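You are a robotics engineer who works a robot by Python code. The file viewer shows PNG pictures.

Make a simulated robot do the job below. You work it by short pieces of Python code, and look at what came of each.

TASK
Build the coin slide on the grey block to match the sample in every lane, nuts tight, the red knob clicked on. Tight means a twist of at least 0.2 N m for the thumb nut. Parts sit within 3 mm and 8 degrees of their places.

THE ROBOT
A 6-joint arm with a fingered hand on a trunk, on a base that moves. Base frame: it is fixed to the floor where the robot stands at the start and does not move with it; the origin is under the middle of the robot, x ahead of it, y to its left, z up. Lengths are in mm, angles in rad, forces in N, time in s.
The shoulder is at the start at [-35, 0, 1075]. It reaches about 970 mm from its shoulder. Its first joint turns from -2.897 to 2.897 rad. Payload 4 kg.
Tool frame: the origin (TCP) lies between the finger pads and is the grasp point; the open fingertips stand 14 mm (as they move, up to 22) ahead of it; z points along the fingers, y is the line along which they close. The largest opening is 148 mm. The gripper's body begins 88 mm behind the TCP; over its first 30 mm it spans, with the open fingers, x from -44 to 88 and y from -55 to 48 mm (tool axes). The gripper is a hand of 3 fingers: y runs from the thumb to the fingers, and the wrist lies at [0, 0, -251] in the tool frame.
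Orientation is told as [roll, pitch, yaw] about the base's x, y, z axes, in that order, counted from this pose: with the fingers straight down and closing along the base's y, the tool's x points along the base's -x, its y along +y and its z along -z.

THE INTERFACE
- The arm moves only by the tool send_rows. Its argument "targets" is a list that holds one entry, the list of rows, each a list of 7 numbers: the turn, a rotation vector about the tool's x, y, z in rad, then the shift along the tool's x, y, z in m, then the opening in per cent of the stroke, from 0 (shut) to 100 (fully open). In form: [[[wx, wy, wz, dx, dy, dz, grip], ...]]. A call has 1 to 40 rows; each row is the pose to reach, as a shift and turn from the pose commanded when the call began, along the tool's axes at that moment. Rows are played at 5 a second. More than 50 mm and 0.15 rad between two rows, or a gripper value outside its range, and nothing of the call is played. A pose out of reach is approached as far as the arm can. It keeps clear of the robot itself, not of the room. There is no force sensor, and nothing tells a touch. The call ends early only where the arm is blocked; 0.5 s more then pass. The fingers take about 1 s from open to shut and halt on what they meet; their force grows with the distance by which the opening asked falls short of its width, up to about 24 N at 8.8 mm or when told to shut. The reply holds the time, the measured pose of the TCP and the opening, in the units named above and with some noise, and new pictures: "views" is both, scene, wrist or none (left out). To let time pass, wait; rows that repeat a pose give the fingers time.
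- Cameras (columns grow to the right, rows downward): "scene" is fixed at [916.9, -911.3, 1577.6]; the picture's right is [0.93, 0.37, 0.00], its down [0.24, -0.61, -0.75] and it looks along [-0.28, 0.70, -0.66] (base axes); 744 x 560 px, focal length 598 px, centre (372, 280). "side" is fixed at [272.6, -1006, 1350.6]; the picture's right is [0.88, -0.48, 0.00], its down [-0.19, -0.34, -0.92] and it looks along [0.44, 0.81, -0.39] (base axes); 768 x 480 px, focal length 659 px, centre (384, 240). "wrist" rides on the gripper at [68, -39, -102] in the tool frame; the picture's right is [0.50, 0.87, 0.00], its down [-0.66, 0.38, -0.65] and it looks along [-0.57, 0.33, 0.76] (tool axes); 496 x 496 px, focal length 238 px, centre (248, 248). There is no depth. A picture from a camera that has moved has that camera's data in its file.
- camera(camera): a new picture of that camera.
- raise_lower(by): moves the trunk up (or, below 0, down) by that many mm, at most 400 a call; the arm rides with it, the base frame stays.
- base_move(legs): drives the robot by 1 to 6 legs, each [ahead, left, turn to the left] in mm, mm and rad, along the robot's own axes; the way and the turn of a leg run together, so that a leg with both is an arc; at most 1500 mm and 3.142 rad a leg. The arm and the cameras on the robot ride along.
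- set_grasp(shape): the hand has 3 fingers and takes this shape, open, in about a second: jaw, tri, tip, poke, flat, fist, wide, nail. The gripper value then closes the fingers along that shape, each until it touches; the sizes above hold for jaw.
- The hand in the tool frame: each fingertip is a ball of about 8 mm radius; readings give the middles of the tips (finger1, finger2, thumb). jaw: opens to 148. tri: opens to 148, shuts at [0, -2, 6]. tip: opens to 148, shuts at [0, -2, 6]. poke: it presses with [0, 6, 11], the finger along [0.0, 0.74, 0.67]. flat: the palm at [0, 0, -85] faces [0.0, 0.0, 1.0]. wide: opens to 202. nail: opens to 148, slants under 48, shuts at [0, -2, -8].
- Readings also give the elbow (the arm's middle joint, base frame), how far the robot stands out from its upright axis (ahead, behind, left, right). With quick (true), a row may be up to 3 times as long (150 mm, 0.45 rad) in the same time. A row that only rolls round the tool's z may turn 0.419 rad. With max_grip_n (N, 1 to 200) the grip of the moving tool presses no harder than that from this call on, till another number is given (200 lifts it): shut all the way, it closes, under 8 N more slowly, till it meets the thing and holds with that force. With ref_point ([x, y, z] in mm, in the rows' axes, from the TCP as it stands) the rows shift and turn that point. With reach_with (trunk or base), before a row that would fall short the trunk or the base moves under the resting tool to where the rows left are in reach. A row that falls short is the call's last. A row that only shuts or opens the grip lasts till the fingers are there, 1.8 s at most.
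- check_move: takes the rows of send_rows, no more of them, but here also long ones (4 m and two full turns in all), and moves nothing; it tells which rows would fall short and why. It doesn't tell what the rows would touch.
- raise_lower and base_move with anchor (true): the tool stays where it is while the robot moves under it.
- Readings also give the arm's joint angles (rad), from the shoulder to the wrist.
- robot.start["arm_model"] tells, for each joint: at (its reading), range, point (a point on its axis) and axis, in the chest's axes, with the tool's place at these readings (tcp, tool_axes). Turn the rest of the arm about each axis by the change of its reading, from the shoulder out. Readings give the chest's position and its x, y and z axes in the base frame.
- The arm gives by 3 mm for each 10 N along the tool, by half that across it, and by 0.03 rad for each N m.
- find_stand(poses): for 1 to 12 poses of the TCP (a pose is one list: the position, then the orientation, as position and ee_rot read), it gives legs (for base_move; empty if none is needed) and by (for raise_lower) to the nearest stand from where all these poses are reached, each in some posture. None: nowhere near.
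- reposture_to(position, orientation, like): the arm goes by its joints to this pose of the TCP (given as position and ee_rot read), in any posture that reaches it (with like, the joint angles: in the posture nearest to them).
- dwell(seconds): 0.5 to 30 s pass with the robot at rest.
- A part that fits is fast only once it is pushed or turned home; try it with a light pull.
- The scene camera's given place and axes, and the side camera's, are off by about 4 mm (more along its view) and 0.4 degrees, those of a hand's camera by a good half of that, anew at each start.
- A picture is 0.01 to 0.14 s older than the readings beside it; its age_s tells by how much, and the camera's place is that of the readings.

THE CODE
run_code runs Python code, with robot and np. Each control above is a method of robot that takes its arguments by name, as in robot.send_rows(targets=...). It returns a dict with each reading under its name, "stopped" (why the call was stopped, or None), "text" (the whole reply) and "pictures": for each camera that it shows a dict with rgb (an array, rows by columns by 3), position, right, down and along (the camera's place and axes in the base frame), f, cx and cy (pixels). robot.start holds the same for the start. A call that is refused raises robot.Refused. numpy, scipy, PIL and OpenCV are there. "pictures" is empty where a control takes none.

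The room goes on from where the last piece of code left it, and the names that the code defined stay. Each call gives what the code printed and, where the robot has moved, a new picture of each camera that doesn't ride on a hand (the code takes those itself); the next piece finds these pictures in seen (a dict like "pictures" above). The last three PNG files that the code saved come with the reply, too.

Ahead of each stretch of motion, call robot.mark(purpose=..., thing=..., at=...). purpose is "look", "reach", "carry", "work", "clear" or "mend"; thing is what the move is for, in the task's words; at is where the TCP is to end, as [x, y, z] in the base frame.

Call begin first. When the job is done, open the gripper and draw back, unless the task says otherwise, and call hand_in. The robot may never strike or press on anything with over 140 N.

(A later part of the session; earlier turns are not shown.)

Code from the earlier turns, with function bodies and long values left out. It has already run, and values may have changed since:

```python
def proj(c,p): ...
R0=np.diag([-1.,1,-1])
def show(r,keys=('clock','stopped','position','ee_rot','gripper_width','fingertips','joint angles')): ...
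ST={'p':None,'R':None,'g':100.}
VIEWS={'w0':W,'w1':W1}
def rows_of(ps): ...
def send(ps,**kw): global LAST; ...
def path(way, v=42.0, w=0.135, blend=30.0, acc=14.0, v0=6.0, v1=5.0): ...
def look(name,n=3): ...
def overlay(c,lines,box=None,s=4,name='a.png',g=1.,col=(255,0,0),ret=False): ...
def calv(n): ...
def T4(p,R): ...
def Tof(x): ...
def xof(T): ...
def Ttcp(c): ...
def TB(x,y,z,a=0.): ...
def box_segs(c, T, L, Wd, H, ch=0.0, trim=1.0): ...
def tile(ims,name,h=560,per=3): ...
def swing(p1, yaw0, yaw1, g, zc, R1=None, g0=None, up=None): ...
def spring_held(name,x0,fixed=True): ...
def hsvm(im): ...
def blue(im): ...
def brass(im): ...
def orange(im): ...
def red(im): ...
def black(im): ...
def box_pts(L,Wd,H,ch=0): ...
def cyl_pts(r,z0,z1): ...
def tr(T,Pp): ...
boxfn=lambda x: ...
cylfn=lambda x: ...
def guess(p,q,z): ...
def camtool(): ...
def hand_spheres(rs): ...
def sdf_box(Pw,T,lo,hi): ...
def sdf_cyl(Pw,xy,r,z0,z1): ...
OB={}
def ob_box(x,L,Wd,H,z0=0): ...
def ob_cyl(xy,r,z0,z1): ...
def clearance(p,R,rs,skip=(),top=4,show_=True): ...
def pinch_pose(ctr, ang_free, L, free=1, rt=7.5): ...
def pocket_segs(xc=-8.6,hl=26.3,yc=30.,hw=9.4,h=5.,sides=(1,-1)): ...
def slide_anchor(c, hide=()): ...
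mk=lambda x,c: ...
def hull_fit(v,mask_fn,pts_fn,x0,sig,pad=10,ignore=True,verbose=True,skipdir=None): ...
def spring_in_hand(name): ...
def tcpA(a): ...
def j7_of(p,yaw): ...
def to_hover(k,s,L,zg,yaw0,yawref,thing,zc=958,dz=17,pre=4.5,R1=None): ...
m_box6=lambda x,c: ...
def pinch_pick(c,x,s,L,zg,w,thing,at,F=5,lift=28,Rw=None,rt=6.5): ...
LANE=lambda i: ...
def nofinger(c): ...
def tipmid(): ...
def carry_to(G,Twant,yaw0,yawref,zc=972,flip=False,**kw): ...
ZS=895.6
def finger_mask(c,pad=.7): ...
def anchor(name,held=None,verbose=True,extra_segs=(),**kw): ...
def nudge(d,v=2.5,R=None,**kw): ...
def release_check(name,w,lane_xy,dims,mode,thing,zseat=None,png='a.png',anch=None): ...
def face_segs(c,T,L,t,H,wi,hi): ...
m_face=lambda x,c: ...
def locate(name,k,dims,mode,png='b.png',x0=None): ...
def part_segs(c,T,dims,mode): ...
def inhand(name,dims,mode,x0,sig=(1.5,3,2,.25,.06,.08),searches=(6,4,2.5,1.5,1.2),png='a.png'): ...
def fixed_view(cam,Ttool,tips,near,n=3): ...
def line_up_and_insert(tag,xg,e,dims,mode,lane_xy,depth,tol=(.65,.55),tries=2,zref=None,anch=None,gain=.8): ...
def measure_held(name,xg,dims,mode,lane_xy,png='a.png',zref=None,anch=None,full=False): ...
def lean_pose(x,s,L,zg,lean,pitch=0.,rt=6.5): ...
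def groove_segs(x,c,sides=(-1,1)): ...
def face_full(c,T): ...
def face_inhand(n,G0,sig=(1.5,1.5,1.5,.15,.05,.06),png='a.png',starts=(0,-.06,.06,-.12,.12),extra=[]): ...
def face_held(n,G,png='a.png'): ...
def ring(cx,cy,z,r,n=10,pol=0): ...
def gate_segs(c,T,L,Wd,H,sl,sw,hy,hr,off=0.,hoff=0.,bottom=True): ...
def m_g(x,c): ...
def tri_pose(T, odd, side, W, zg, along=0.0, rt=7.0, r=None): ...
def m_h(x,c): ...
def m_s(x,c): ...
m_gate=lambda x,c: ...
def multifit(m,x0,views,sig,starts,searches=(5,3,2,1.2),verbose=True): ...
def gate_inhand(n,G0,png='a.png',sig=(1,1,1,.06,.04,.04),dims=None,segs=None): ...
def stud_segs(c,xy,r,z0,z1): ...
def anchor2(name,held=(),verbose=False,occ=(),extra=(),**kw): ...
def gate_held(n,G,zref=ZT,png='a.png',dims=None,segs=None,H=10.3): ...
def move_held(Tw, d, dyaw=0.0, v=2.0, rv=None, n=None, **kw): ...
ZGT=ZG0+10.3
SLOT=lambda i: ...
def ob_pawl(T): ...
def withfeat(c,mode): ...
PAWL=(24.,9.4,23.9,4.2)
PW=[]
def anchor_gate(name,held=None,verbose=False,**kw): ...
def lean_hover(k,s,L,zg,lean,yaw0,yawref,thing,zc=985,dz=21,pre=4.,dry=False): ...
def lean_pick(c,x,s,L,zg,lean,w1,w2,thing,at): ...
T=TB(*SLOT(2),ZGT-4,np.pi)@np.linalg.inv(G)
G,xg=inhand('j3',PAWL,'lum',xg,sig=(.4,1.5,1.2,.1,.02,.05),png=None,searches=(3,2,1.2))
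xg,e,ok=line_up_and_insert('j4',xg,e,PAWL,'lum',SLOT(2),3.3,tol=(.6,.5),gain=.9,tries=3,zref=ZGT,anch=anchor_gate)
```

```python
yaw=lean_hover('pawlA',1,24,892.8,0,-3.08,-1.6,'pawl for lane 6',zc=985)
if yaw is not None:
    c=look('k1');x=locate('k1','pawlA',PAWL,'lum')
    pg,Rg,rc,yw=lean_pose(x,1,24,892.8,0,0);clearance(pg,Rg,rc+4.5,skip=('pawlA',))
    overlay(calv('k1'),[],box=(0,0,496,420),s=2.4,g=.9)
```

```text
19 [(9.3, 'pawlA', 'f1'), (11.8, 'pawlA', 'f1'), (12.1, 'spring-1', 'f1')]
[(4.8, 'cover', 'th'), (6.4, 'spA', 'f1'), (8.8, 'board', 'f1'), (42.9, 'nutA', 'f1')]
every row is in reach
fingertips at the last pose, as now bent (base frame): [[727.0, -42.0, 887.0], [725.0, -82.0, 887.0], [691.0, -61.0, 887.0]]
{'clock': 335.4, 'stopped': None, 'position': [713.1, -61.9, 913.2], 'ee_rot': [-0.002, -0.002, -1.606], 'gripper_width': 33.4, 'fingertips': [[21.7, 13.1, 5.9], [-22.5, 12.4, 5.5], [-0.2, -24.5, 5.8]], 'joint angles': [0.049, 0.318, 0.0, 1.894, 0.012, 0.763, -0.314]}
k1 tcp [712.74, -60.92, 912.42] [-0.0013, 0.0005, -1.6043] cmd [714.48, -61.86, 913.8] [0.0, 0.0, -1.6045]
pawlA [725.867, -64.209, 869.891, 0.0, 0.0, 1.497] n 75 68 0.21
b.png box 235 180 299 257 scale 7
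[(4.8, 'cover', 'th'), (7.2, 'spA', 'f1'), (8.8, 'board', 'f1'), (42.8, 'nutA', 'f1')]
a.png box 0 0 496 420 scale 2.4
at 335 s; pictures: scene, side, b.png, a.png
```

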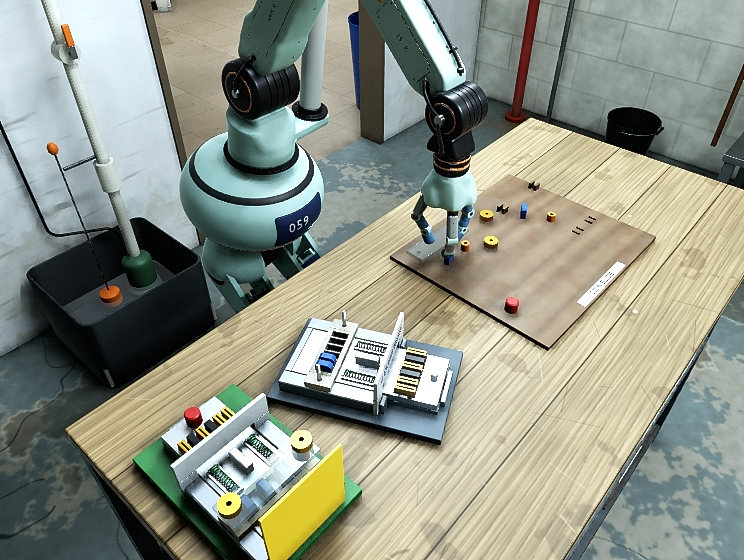

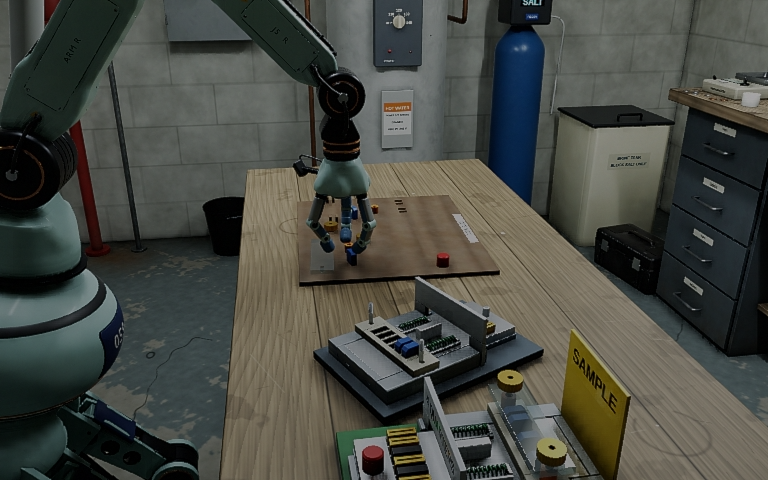

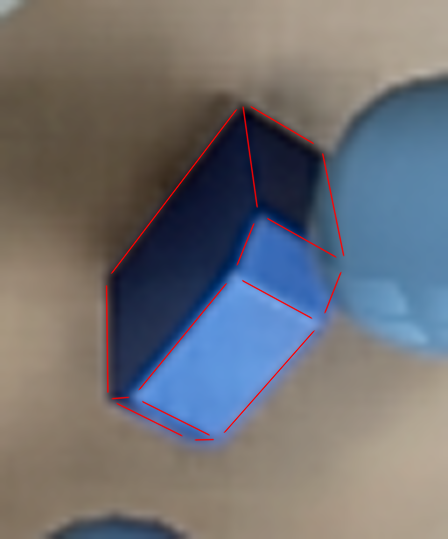

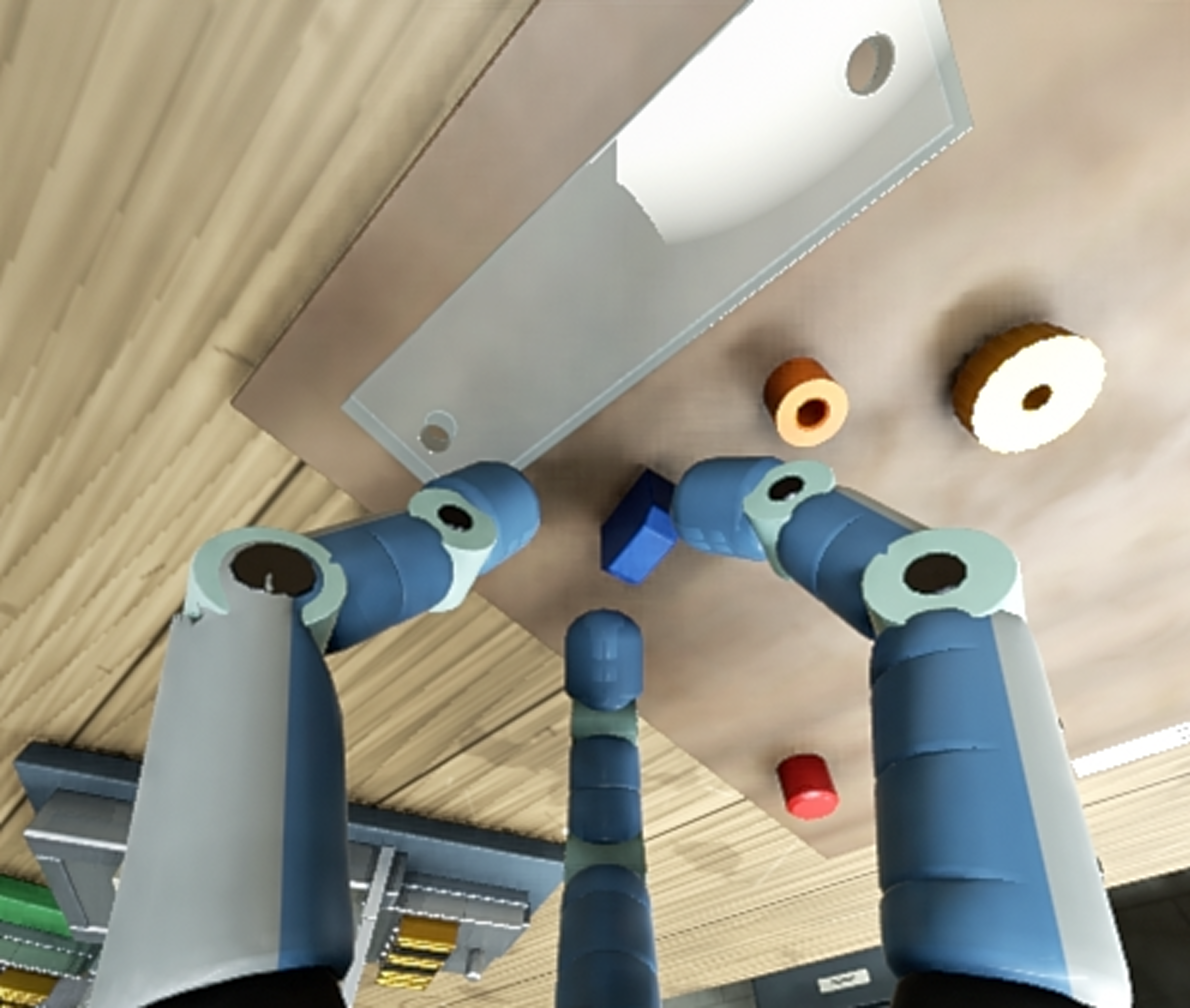

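```python
xg0=lean_pick(c,x,1,24,892.8,0,20,16,'pawl for lane 6',TB(*SLOT(6),ZGT+16)[:3,3]);print(xg0.round(2))
del OB['pawlA']
look('k2');G,xg=inhand('k2',PAWL,'lum',xg0,sig=(.5,3,2,.25,.03,.08))
```

```text
{'position': [716.6, -64.0, 893.4], 'fingertips': [[21.7, 13.1, 5.9], [-22.5, 12.4, 5.5], [-0.2, -24.5, 5.8]]}
{'gripper_width': 25.9, 'fingertips': [[17.8, 8.8, 4.6], [-18.3, 7.7, 5.6], [0.9, -16.4, 3.5]]}
{'clock': 339.7, 'stopped': None, 'position': [717.1, -65.1, 922.3], 'ee_rot': [0.002, 0.0, -1.642], 'gripper_width': 25.9, 'fingertips': [[17.8, 8.8, 4.6], [-18.3, 7.7, 5.6], [-0.3, -16.3, 3.8]], 'joint angles': [0.052, 0.311, 0.0, 1.871, 0.012, 0.792, -0.279]}
[  0.    4.7 -20.9   0.    0.   -0. ]
k2 tcp [717.21, -63.31, 921.86] [0.0028, -0.0008, -1.6446] cmd [716.96, -64.36, 923.18] [0.0013, -0.0005, -1.6447]
in hand [0.054, 5.874, -20.746, -0.032, 0.001, -0.018] [0.438, 0.311, 0.774, 0.012, 0.016, 0.013] 79 66 0.12
a.png box 227 189 296 274 scale 8
at 342 s; pictures: scene, side, a.png
```

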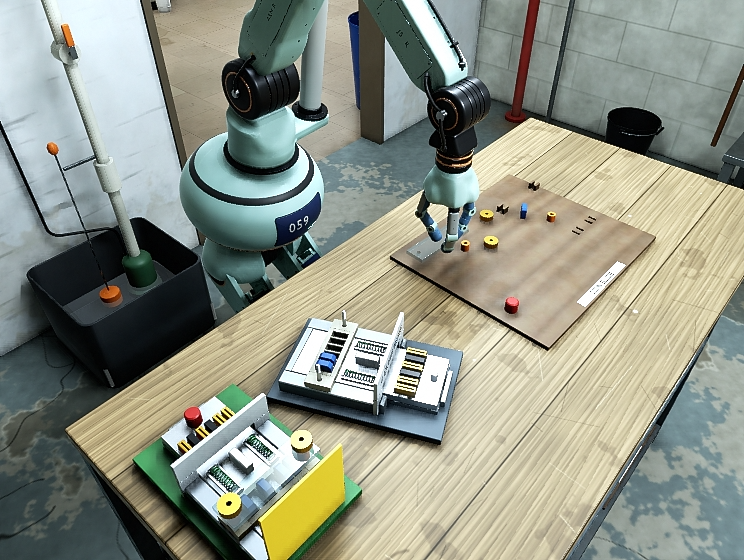

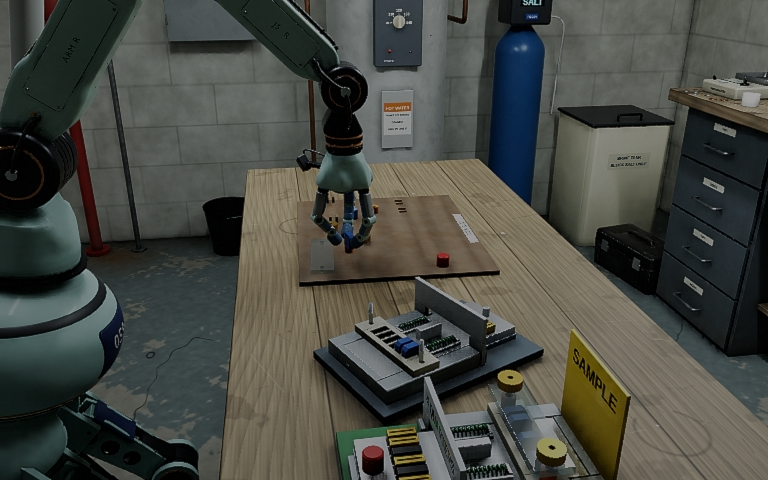

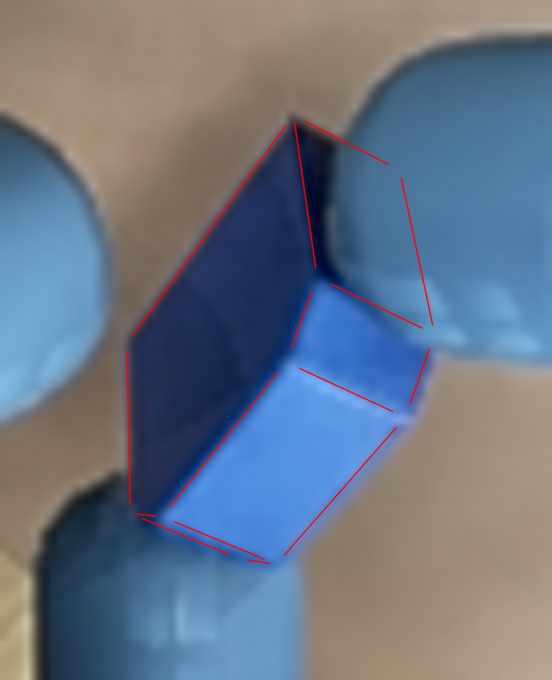

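```python
T=TB(*SLOT(6),ZGT-4)@np.linalg.inv(G);clearance(T[:3,3],T[:3,:3],[19.6,19.6,16.5],top=4)
yaw=carry_to(G,TB(*SLOT(6),ZGT+2.5),-1.64,0.09,zc=980)
look('k3');G,xg=inhand('k3',PAWL,'lum',xg,sig=(.4,1.5,1.2,.1,.02,.05),png=None,searches=(3,2,1.2))
Tw,xg,e,a=measure_held('k3',xg,PAWL,'lum',SLOT(6),zref=ZGT,anch=anchor_gate,full=True)
```

```text
[(2.0, 'gate', 'th'), (7.4, 'P2', 'th'), (8.7, 'spring1', 'f2'), (11.2, 'rim1', 'f2')]
to [ 632.  -346.1  929.9] [0.032, -0.001, 0.106]
{'clock': 348.6, 'stopped': None, 'position': [630.4, -344.1, 929.5], 'ee_rot': [0.032, -0.003, 0.103], 'gripper_width': 25.9, 'fingertips': [[17.8, 8.8, 4.6], [-18.3, 7.7, 5.6], [-0.3, -16.3, 3.8]], 'joint angles': [0.62, 0.557, 0.0, 1.456, 0.134, 1.021, -2.651]}
k3 tcp [630.9, -344.31, 930.02] [0.0313, -0.002, 0.1027] cmd [632.04, -346.09, 929.95] [0.032, -0.0012, 0.1056]
in hand [-0.044, 6.068, -20.646, -0.032, -0.005, -0.037] [0.353, 0.275, 0.613, 0.013, 0.013, 0.015] 78 61 0.19
in hand [-0.072, 6.057, -20.617, -0.031, -0.005, -0.038] 77 61 0.2
offset from the pocket [-1.313, 2.43, 2.118, 0.0, -0.006, -0.028] anchor 278 0.15
at 356 s; pictures: scene, side, a.png
```

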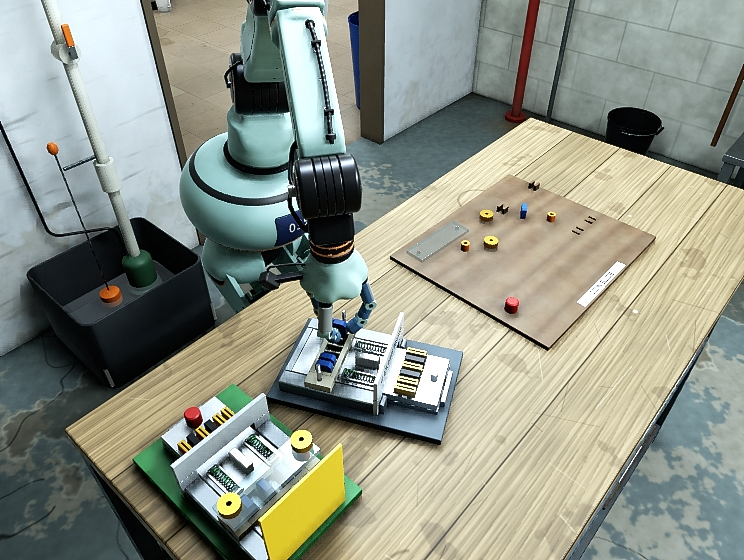

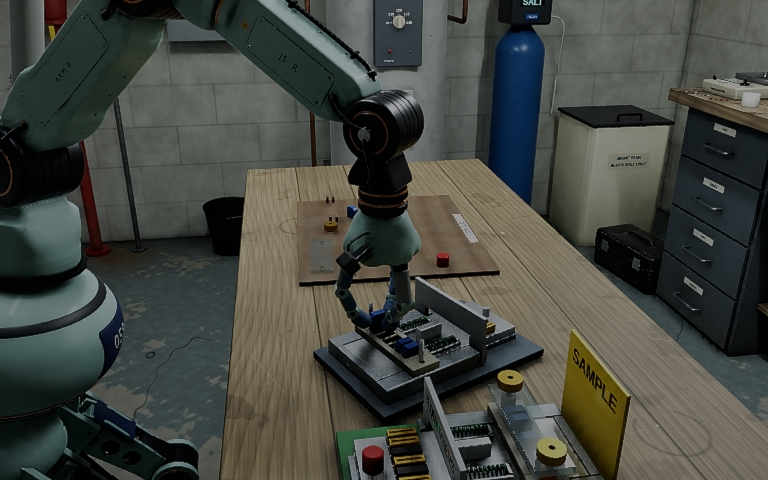

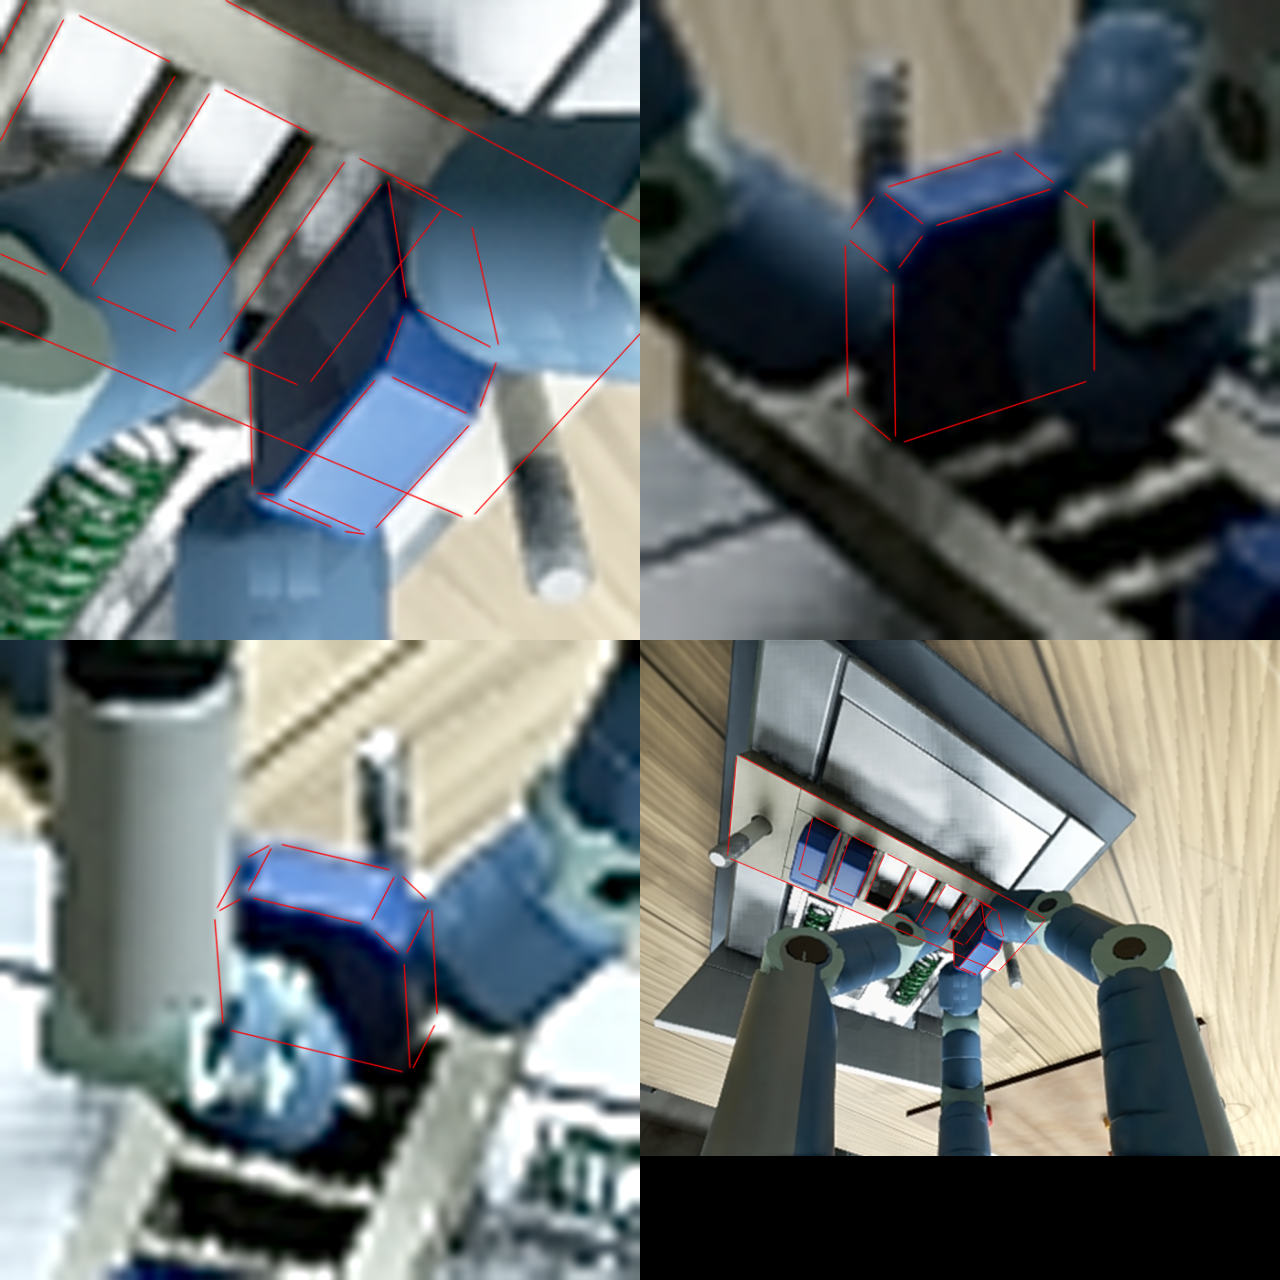

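```python
r=move_held(Tw,[1.2,-2.3,-.7],.025,v=1.5);look('k4')
Tw,xg,e,a=measure_held('k4',xg,PAWL,'lum',SLOT(6),zref=ZGT,anch=anchor_gate)
xg,e,ok=line_up_and_insert('k4',xg,e,PAWL,'lum',SLOT(6),4.,tol=(.6,.5),gain=.9,tries=3,zref=ZGT,anch=anchor_gate);print(ok)
```

```text
k4 tcp [633.05, -347.22, 928.1] [0.0309, -0.0025, 0.1285] cmd [633.66, -348.22, 929.25] [0.032, -0.0012, 0.1306]
in hand [-0.035, 6.099, -20.588, -0.029, -0.006, -0.037] 77 62 0.23
offset from the pocket [0.235, 0.201, 1.086, 0.003, -0.007, -0.001] anchor 276 0.18
{'position': [633.2, -347.2, 923.0], 'fingertips': [[17.8, 8.8, 4.6], [-18.3, 7.7, 5.6], [-0.3, -16.3, 3.8]]}
k4_in tcp [632.22, -346.99, 922.71] [0.0306, -0.0009, 0.1282] cmd [633.55, -348.33, 924.16] [0.032, -0.0012, 0.1306]
in hand [-0.016, 6.472, -20.508, -0.009, -0.006, -0.043] 73 56 0.21
offset from the pocket [0.296, 0.55, -4.04, 0.022, -0.006, -0.008] anchor 274 0.15
True
at 373 s; pictures: scene, side, a.png
```

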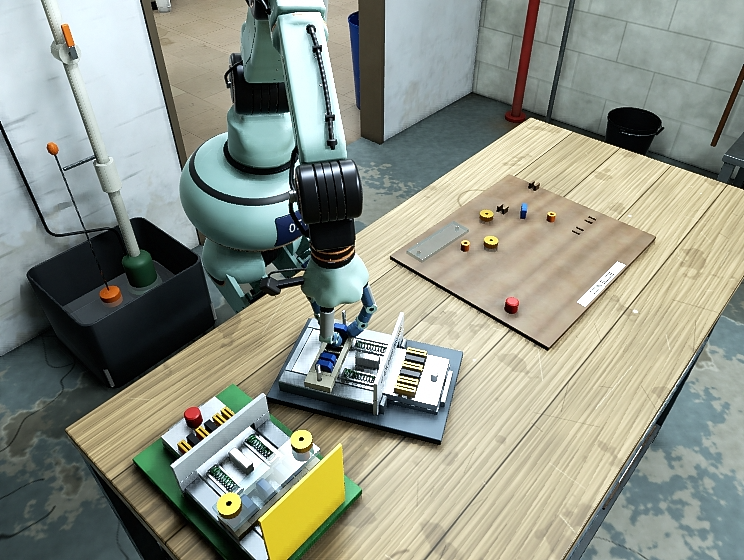

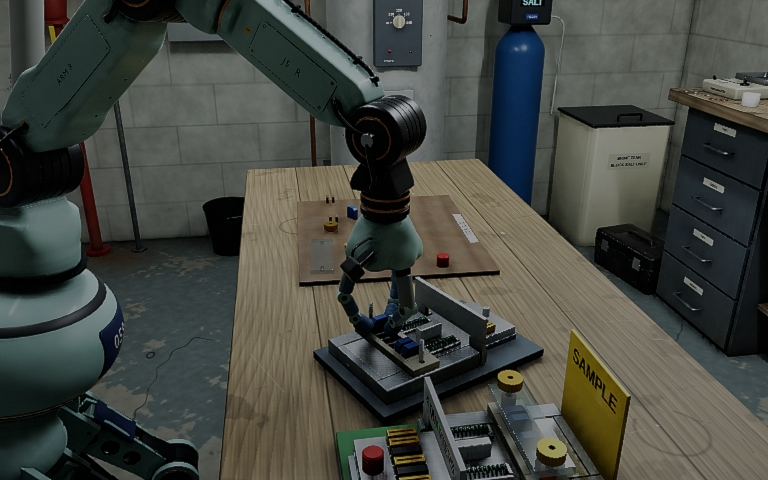

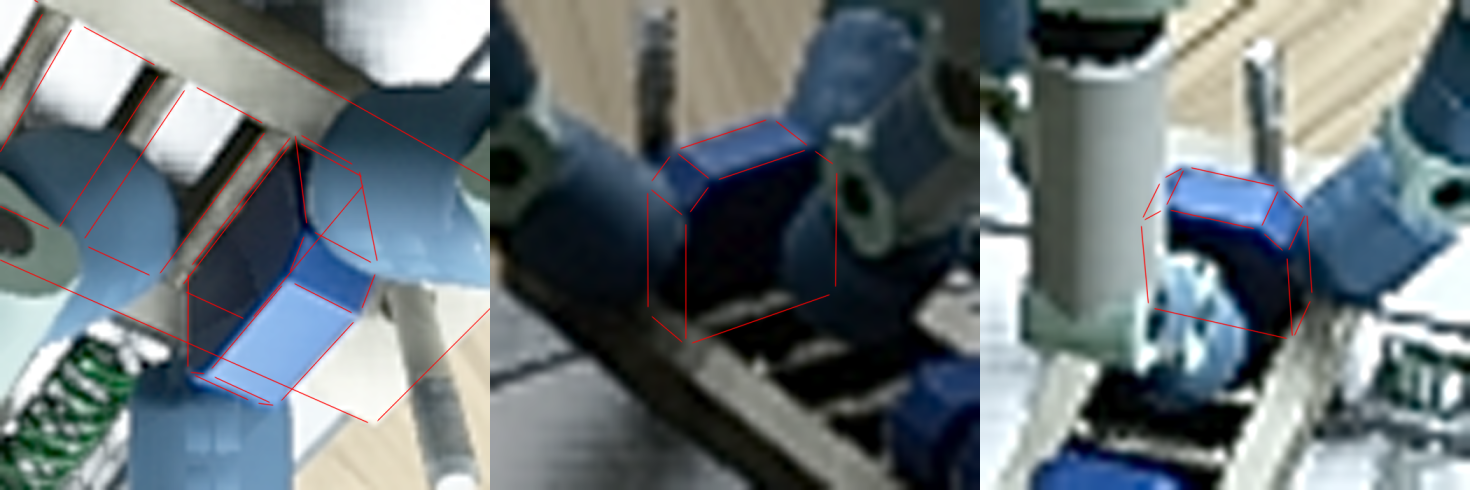

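```python
r=release_check('k5',30,SLOT(6),PAWL,'lum','pawl in lane 6',zseat=ZS,anch=anchor_gate)
PW.append(TB(*SLOT(6),ZS));OB['P6']=ob_pawl(PW[-1])
for s in (1,-1):
    for lean in (.3,.38,.45,.52):
        dep=3.;x5=xof(TB(*SLOT(4),ZGT-dep));p,R,rc,yw=lean_pose(x5,s,24,ZGT-dep+21.3,lean,0);p=p+R[:,1]*4.5
        print(s,lean,end=' ');clearance(p,R,[19.5,19.5,16.5],top=2);print('      open',end=' ');clearance(p,R,22.5,top=3)
lean_hover('pawlC',1,24,893.3,.45,.13,-1.4,'pawl for lane 4',dry=True)
```

```text
{'position': [633.2, -347.3, 923.1], 'gripper_width': 30.7, 'fingertips': [[20.5, 11.9, 6.6], [-20.1, 12.0, 6.5], [0.6, -23.2, 5.7]]}
k5 tcp [632.22, -346.99, 922.71] [0.0306, -0.0009, 0.1283] cmd [633.55, -348.33, 924.16] [0.032, -0.0012, 0.1306]
seat offset [-0.12, 0.08, 1.34, 0.0, -0.01, -0.0]
1 0.3 [(-1.5, 'P6', 'th'), (3.3, 'gate', 'f1')]
      open [(0.1, 'P6', 'th'), (2.7, 'stud1', 'th'), (2.8, 'gate', 'f1')]
1 0.38 [(0.3, 'P6', 'th'), (3.0, 'gate', 'f1')]
      open [(2.3, 'P6', 'th'), (2.5, 'gate', 'f1'), (5.6, 'handle', 'f1')]
1 0.45 [(1.9, 'P6', 'th'), (2.8, 'gate', 'f1')]
      open [(2.2, 'gate', 'f1'), (4.2, 'P6', 'th'), (5.0, 'handle', 'f1')]
1 0.52 [(2.7, 'gate', 'f1'), (3.4, 'P6', 'th')]
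      open [(1.9, 'gate', 'f1'), (4.5, 'handle', 'f1'), (6.0, 'P6', 'th')]
-1 0.3 [(-1.5, 'P2', 'th'), (3.3, 'gate', 'f1')]
      open [(0.1, 'P2', 'th'), (2.8, 'gate', 'f1'), (4.6, 'P1', 'th')]
-1 0.38 [(0.3, 'P2', 'th'), (3.0, 'gate', 'f1')]
      open [(2.3, 'P2', 'th'), (2.5, 'gate', 'f1'), (6.6, 'P1', 'th')]
-1 0.45 [(1.9, 'P2', 'th'), (2.8, 'gate', 'f1')]
      open [(2.2, 'gate', 'f1'), (4.2, 'P2', 'th'), (8.2, 'handle', 'f2')]
-1 0.52 [(2.7, 'gate', 'f1'), (3.4, 'P2', 'th')]
      open [(1.9, 'gate', 'f1'), (6.0, 'P2', 'th'), (7.8, 'spring1', 'f2')]
21 [(9.0, 'pawlC', 'f2'), (11.5, 'pawlC', 'f2'), (12.6, 'spring1', 'f2')]
[(8.5, 'board', 'f1'), (29.4, 'nutB', 'th'), (34.9, 'spB', 'f2'), (84.9, 'nutA', 'f2')]
every row is in reach
fingertips at the last pose, as now bent (base frame): [[820.0, 153.0, 887.0], [828.0, 113.0, 887.0], [793.0, 127.0, 902.0]]
at 375 s; pictures: scene, side, a.png
```

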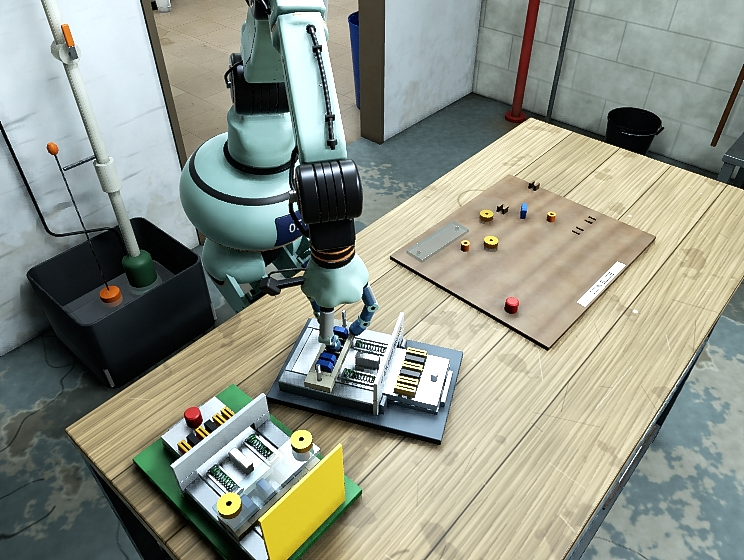

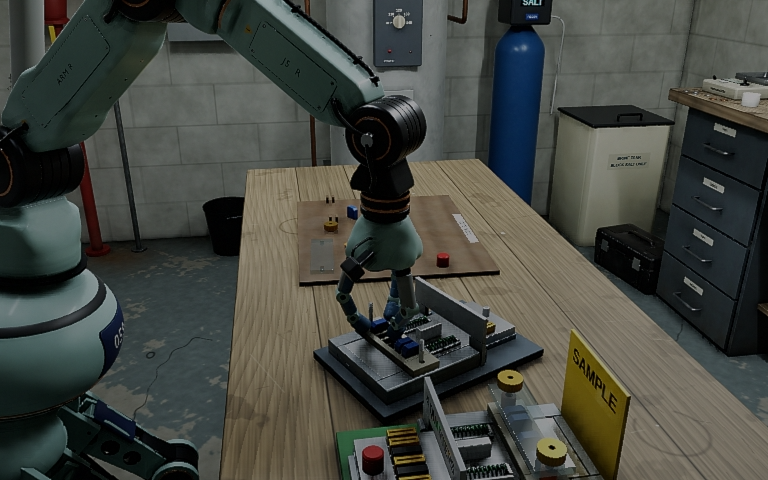

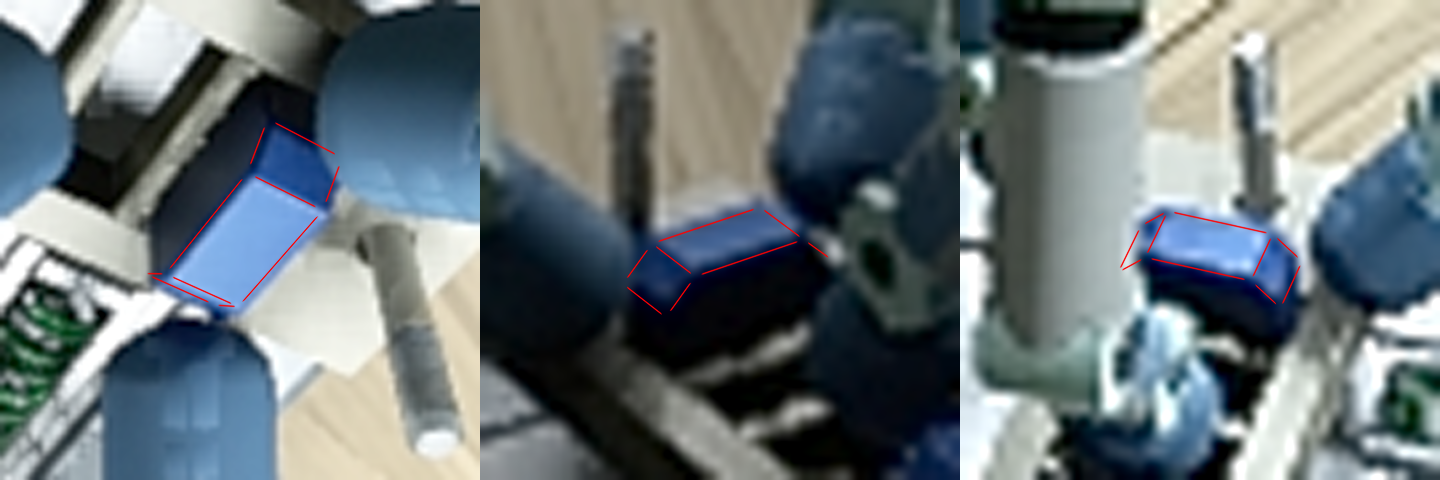

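```python
cc=calv('k4');Tt=Ttcp(VIEWS['k4'])@T4([0,0,0],R0);ims=[]
for lean in (.33,.4,.5,.6):
    x=np.array([0,7.2+15.5*np.sin(lean)-1.5,-5-15.5*np.cos(lean),lean,0,0]);u,v=proj(cc,(Tt@Tof(x))[:3,3])
    ims.append(overlay(cc,[[P,Q] for P,Q,p in box_segs(cc,Tt@Tof(x),*PAWL) if p is not None],box=(220,175,320,285),s=5,ret=True,g=.8))
tile(ims,'a.png',h=490,per=4)
```

```text
at 375 s; pictures: a.png
```

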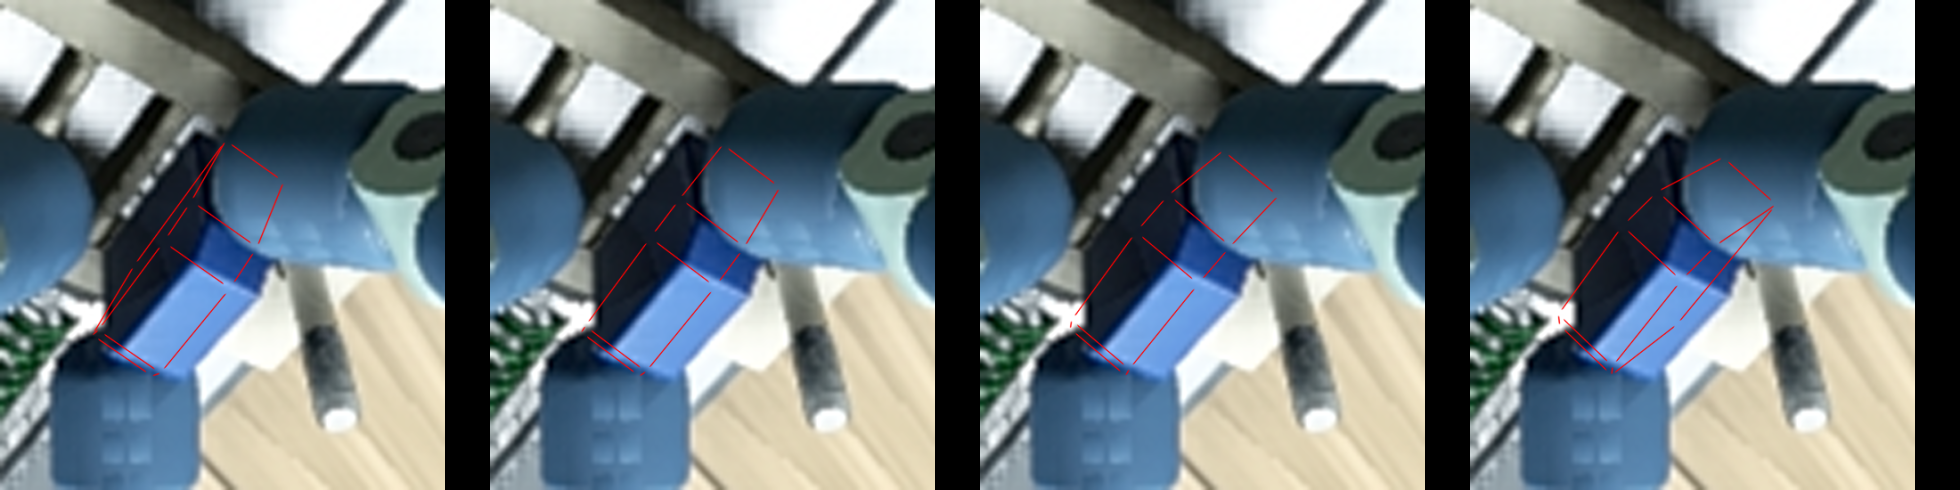

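```python
LN=.6
dep=3.;x5=xof(TB(*SLOT(4),ZGT-dep));p,R,rc,yw=lean_pose(x5,-1,24,ZGT-dep+21.3,LN,0);p=p+R[:,1]*4.5;clearance(p,R,[19.5,19.5,16.5]);clearance(p,R,22.5)
print(robot.check_move(targets=[rows_of([(ST['p']+[0,0,60],ST['R'],20),(p+[0,0,60],R,20),(p,R,20)])])['text'])
yaw=lean_hover('pawlC',1,24,892.3,LN,.13,-1.4,'pawl for lane 4',dz=22)
if yaw is not None:
    c=look('l1');x=locate('l1','pawlC',PAWL,'lum')
    pg,Rg,rc,yw=lean_pose(x,1,24,892.3,LN,0);clearance(pg,Rg,rc+4.5,skip=('pawlC',))
```

```text
[(2.5, 'gate', 'f1'), (5.2, 'P2', 'th'), (7.5, 'P6', 'f1'), (8.2, 'spring1', 'f2')]
[(1.6, 'gate', 'f1'), (6.9, 'spring1', 'f2'), (7.7, 'handle', 'f2'), (8.0, 'P2', 'th')]
every row is in reach
fingertips at the last pose, as now bent (base frame): [[613.0, -365.0, 916.0], [653.0, -361.0, 916.0], [635.0, -392.0, 936.0]]
21 [(8.9, 'pawlC', 'f2'), (11.3, 'pawlC', 'f2'), (12.6, 'spring1', 'f2')]
[(7.3, 'board', 'f1'), (32.6, 'spB', 'f2'), (33.2, 'nutB', 'th'), (85.1, 'nutA', 'f2')]
every row is in reach
fingertips at the last pose, as now bent (base frame): [[820.0, 153.0, 886.0], [828.0, 113.0, 886.0], [796.0, 127.0, 905.0]]
{'clock': 379.4, 'stopped': None, 'position': [815.9, 132.0, 918.2], 'ee_rot': [-0.596, -0.004, -1.378], 'gripper_width': 35.8, 'fingertips': [[21.4, 12.0, 6.1], [-21.9, 13.4, 6.5], [0.0, -25.8, 5.8]], 'joint angles': [-0.394, 0.956, 0.0, 0.801, -0.113, 1.824, -0.07]}
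l1 tcp [815.94, 131.33, 917.65] [-0.5963, -0.0023, -1.3796] cmd [817.61, 131.61, 919.62] [-0.6, 0.0, -1.3766]
pawlC [825.889, 132.388, 870.139, 0.0, 0.0, 1.799] n 37 32 0.17
b.png box 252 196 324 269 scale 7
[(7.2, 'board', 'f1'), (30.1, 'spB', 'f2'), (33.9, 'nutB', 'th'), (86.8, 'nutA', 'f2')]
at 379 s; pictures: scene, side, b.png
```

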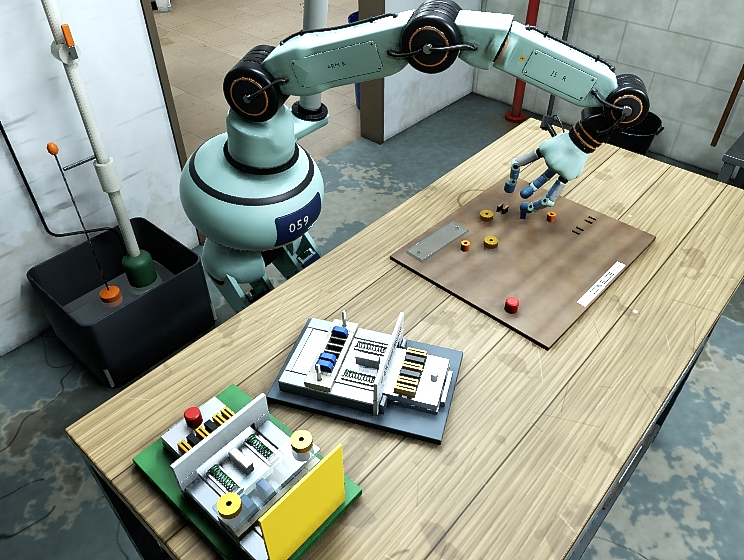

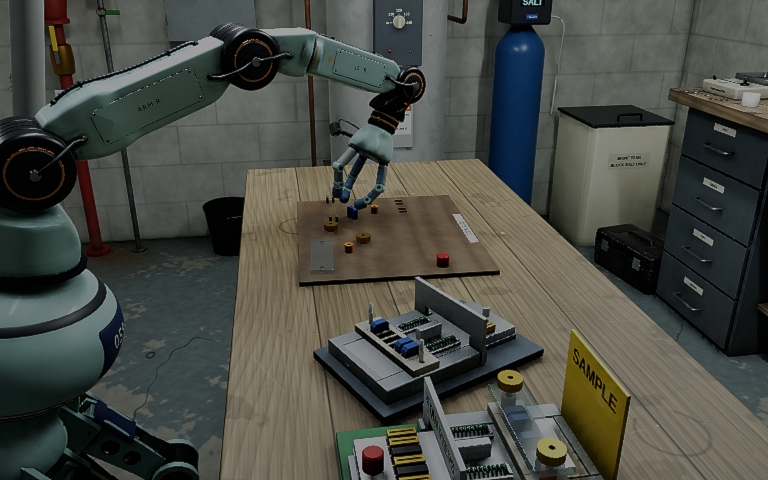

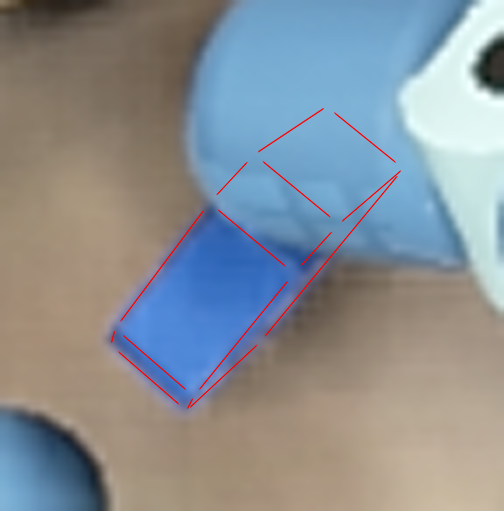

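```python
x[5]=1.78
xg0=lean_pick(c,x,1,24,892.3,LN,20,16,'pawl for lane 4',TB(*SLOT(4),ZGT+20)[:3,3]);print(xg0.round(2))
del OB['pawlC']
look('l2');xg0=xg0+[0,1.5,-.5,0,0,0];G,xg=inhand('l2',PAWL,'lum',xg0,sig=(.5,3,2,.15,.03,.08))
```

```text
{'position': [821.2, 131.2, 898.9], 'fingertips': [[21.4, 12.0, 6.1], [-21.9, 13.4, 6.5], [0.0, -25.8, 5.8]]}
{'gripper_width': 24.0, 'fingertips': [[18.4, 7.9, 4.4], [-17.1, 7.2, 4.2], [0.3, -15.1, 3.2]]}
{'clock': 384.1, 'stopped': None, 'position': [820.9, 130.5, 928.2], 'ee_rot': [-0.605, 0.001, -1.363], 'gripper_width': 23.3, 'fingertips': [[17.8, 7.1, 5.1], [-17.1, 7.2, 4.2], [0.3, -15.1, 3.2]], 'joint angles': [-0.394, 0.981, 0.0, 0.724, -0.119, 1.883, -0.091]}
[  0.   14.4 -17.2   0.6   0.   -0. ]
l2 tcp [820.83, 130.52, 928.64] [-0.6032, 0.0017, -1.3631] cmd [821.7, 131.42, 928.43] [-0.6037, 0.0023, -1.3586]
in hand [-0.175, 14.817, -19.151, 0.591, -0.02, -0.03] [0.468, 0.468, 0.83, 0.014, 0.024, 0.027] 59 45 0.12
a.png box 226 194 303 271 scale 8
at 386 s; pictures: scene, side, a.png
```

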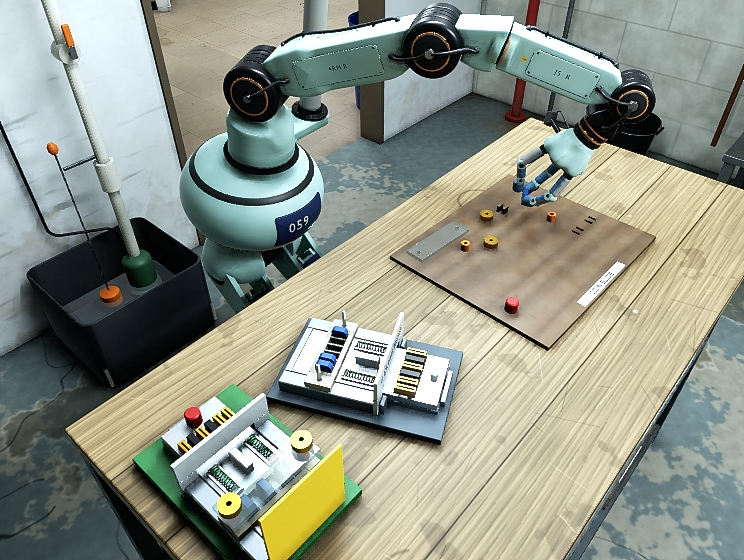

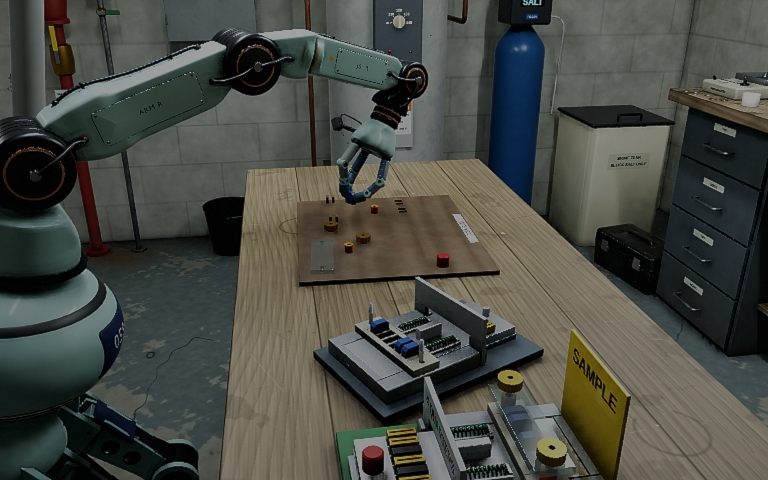

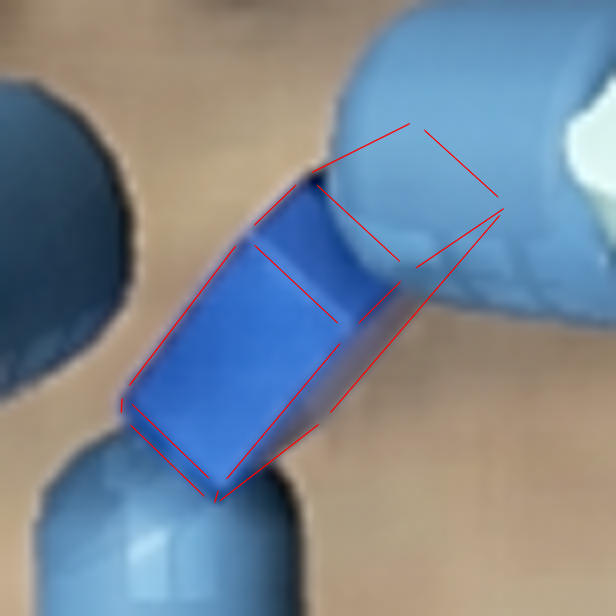

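```python
T=TB(*SLOT(4),ZGT+2.8)@np.linalg.inv(G);way=swing(T[:3,3],-1.3,.12,ST['g'],985,T[:3,:3]);ps=path(way,v=36,acc=10,v1=2.5)
print(sorted(clearance(p,R,[19,19,15],show_=False)[0] for p,R,g in ps)[:4]);t=robot.check_move(targets=[rows_of(ps)])['text'];print(t)
if 'every row' in t:
    r=send(ps);show(r)
    look('l3');G,xg=inhand('l3',PAWL,'lum',xg,sig=(.4,1.,1.,.05,.02,.04),png=None,searches=(3,2,1.2))
    Tw,xg,e,a=measure_held('l3',xg,PAWL,'lum',SLOT(4),zref=ZGT,anch=anchor_gate,full=True)
```

```text
[(8.1, 'gate', 'f2'), (9.7, 'P6', 'f2'), (12.5, 'P6', 'f2'), (21.7, 'P6', 'f2')]
every row is in reach
fingertips at the last pose, as now bent (base frame): [[616.0, -368.0, 926.0], [651.0, -364.0, 925.0], [636.0, -383.0, 939.0]]
{'clock': 393.7, 'stopped': None, 'position': [634.9, -368.9, 933.8], 'ee_rot': [-0.592, 0.03, 0.098], 'gripper_width': 23.3, 'fingertips': [[17.8, 7.1, 5.1], [-17.1, 7.2, 4.2], [0.3, -15.1, 3.2]], 'joint angles': [0.456, 0.396, 0.0, 1.868, -0.885, 0.438, -1.646]}
l3 tcp [634.18, -367.32, 932.4] [-0.5925, 0.0305, 0.098] cmd [635.03, -369.03, 933.84] [-0.59, 0.0334, 0.102]
in hand [-0.147, 15.004, -18.797, 0.606, -0.025, -0.032] [0.358, 0.364, 0.575, 0.014, 0.014, 0.018] 58 54 0.17
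in hand [-0.131, 15.022, -18.756, 0.608, -0.026, -0.033] 58 54 0.16
offset from the pocket [-0.782, 0.927, 2.237, 0.014, -0.01, -0.008] anchor 153 0.14
at 401 s; pictures: scene, side, a.png
```

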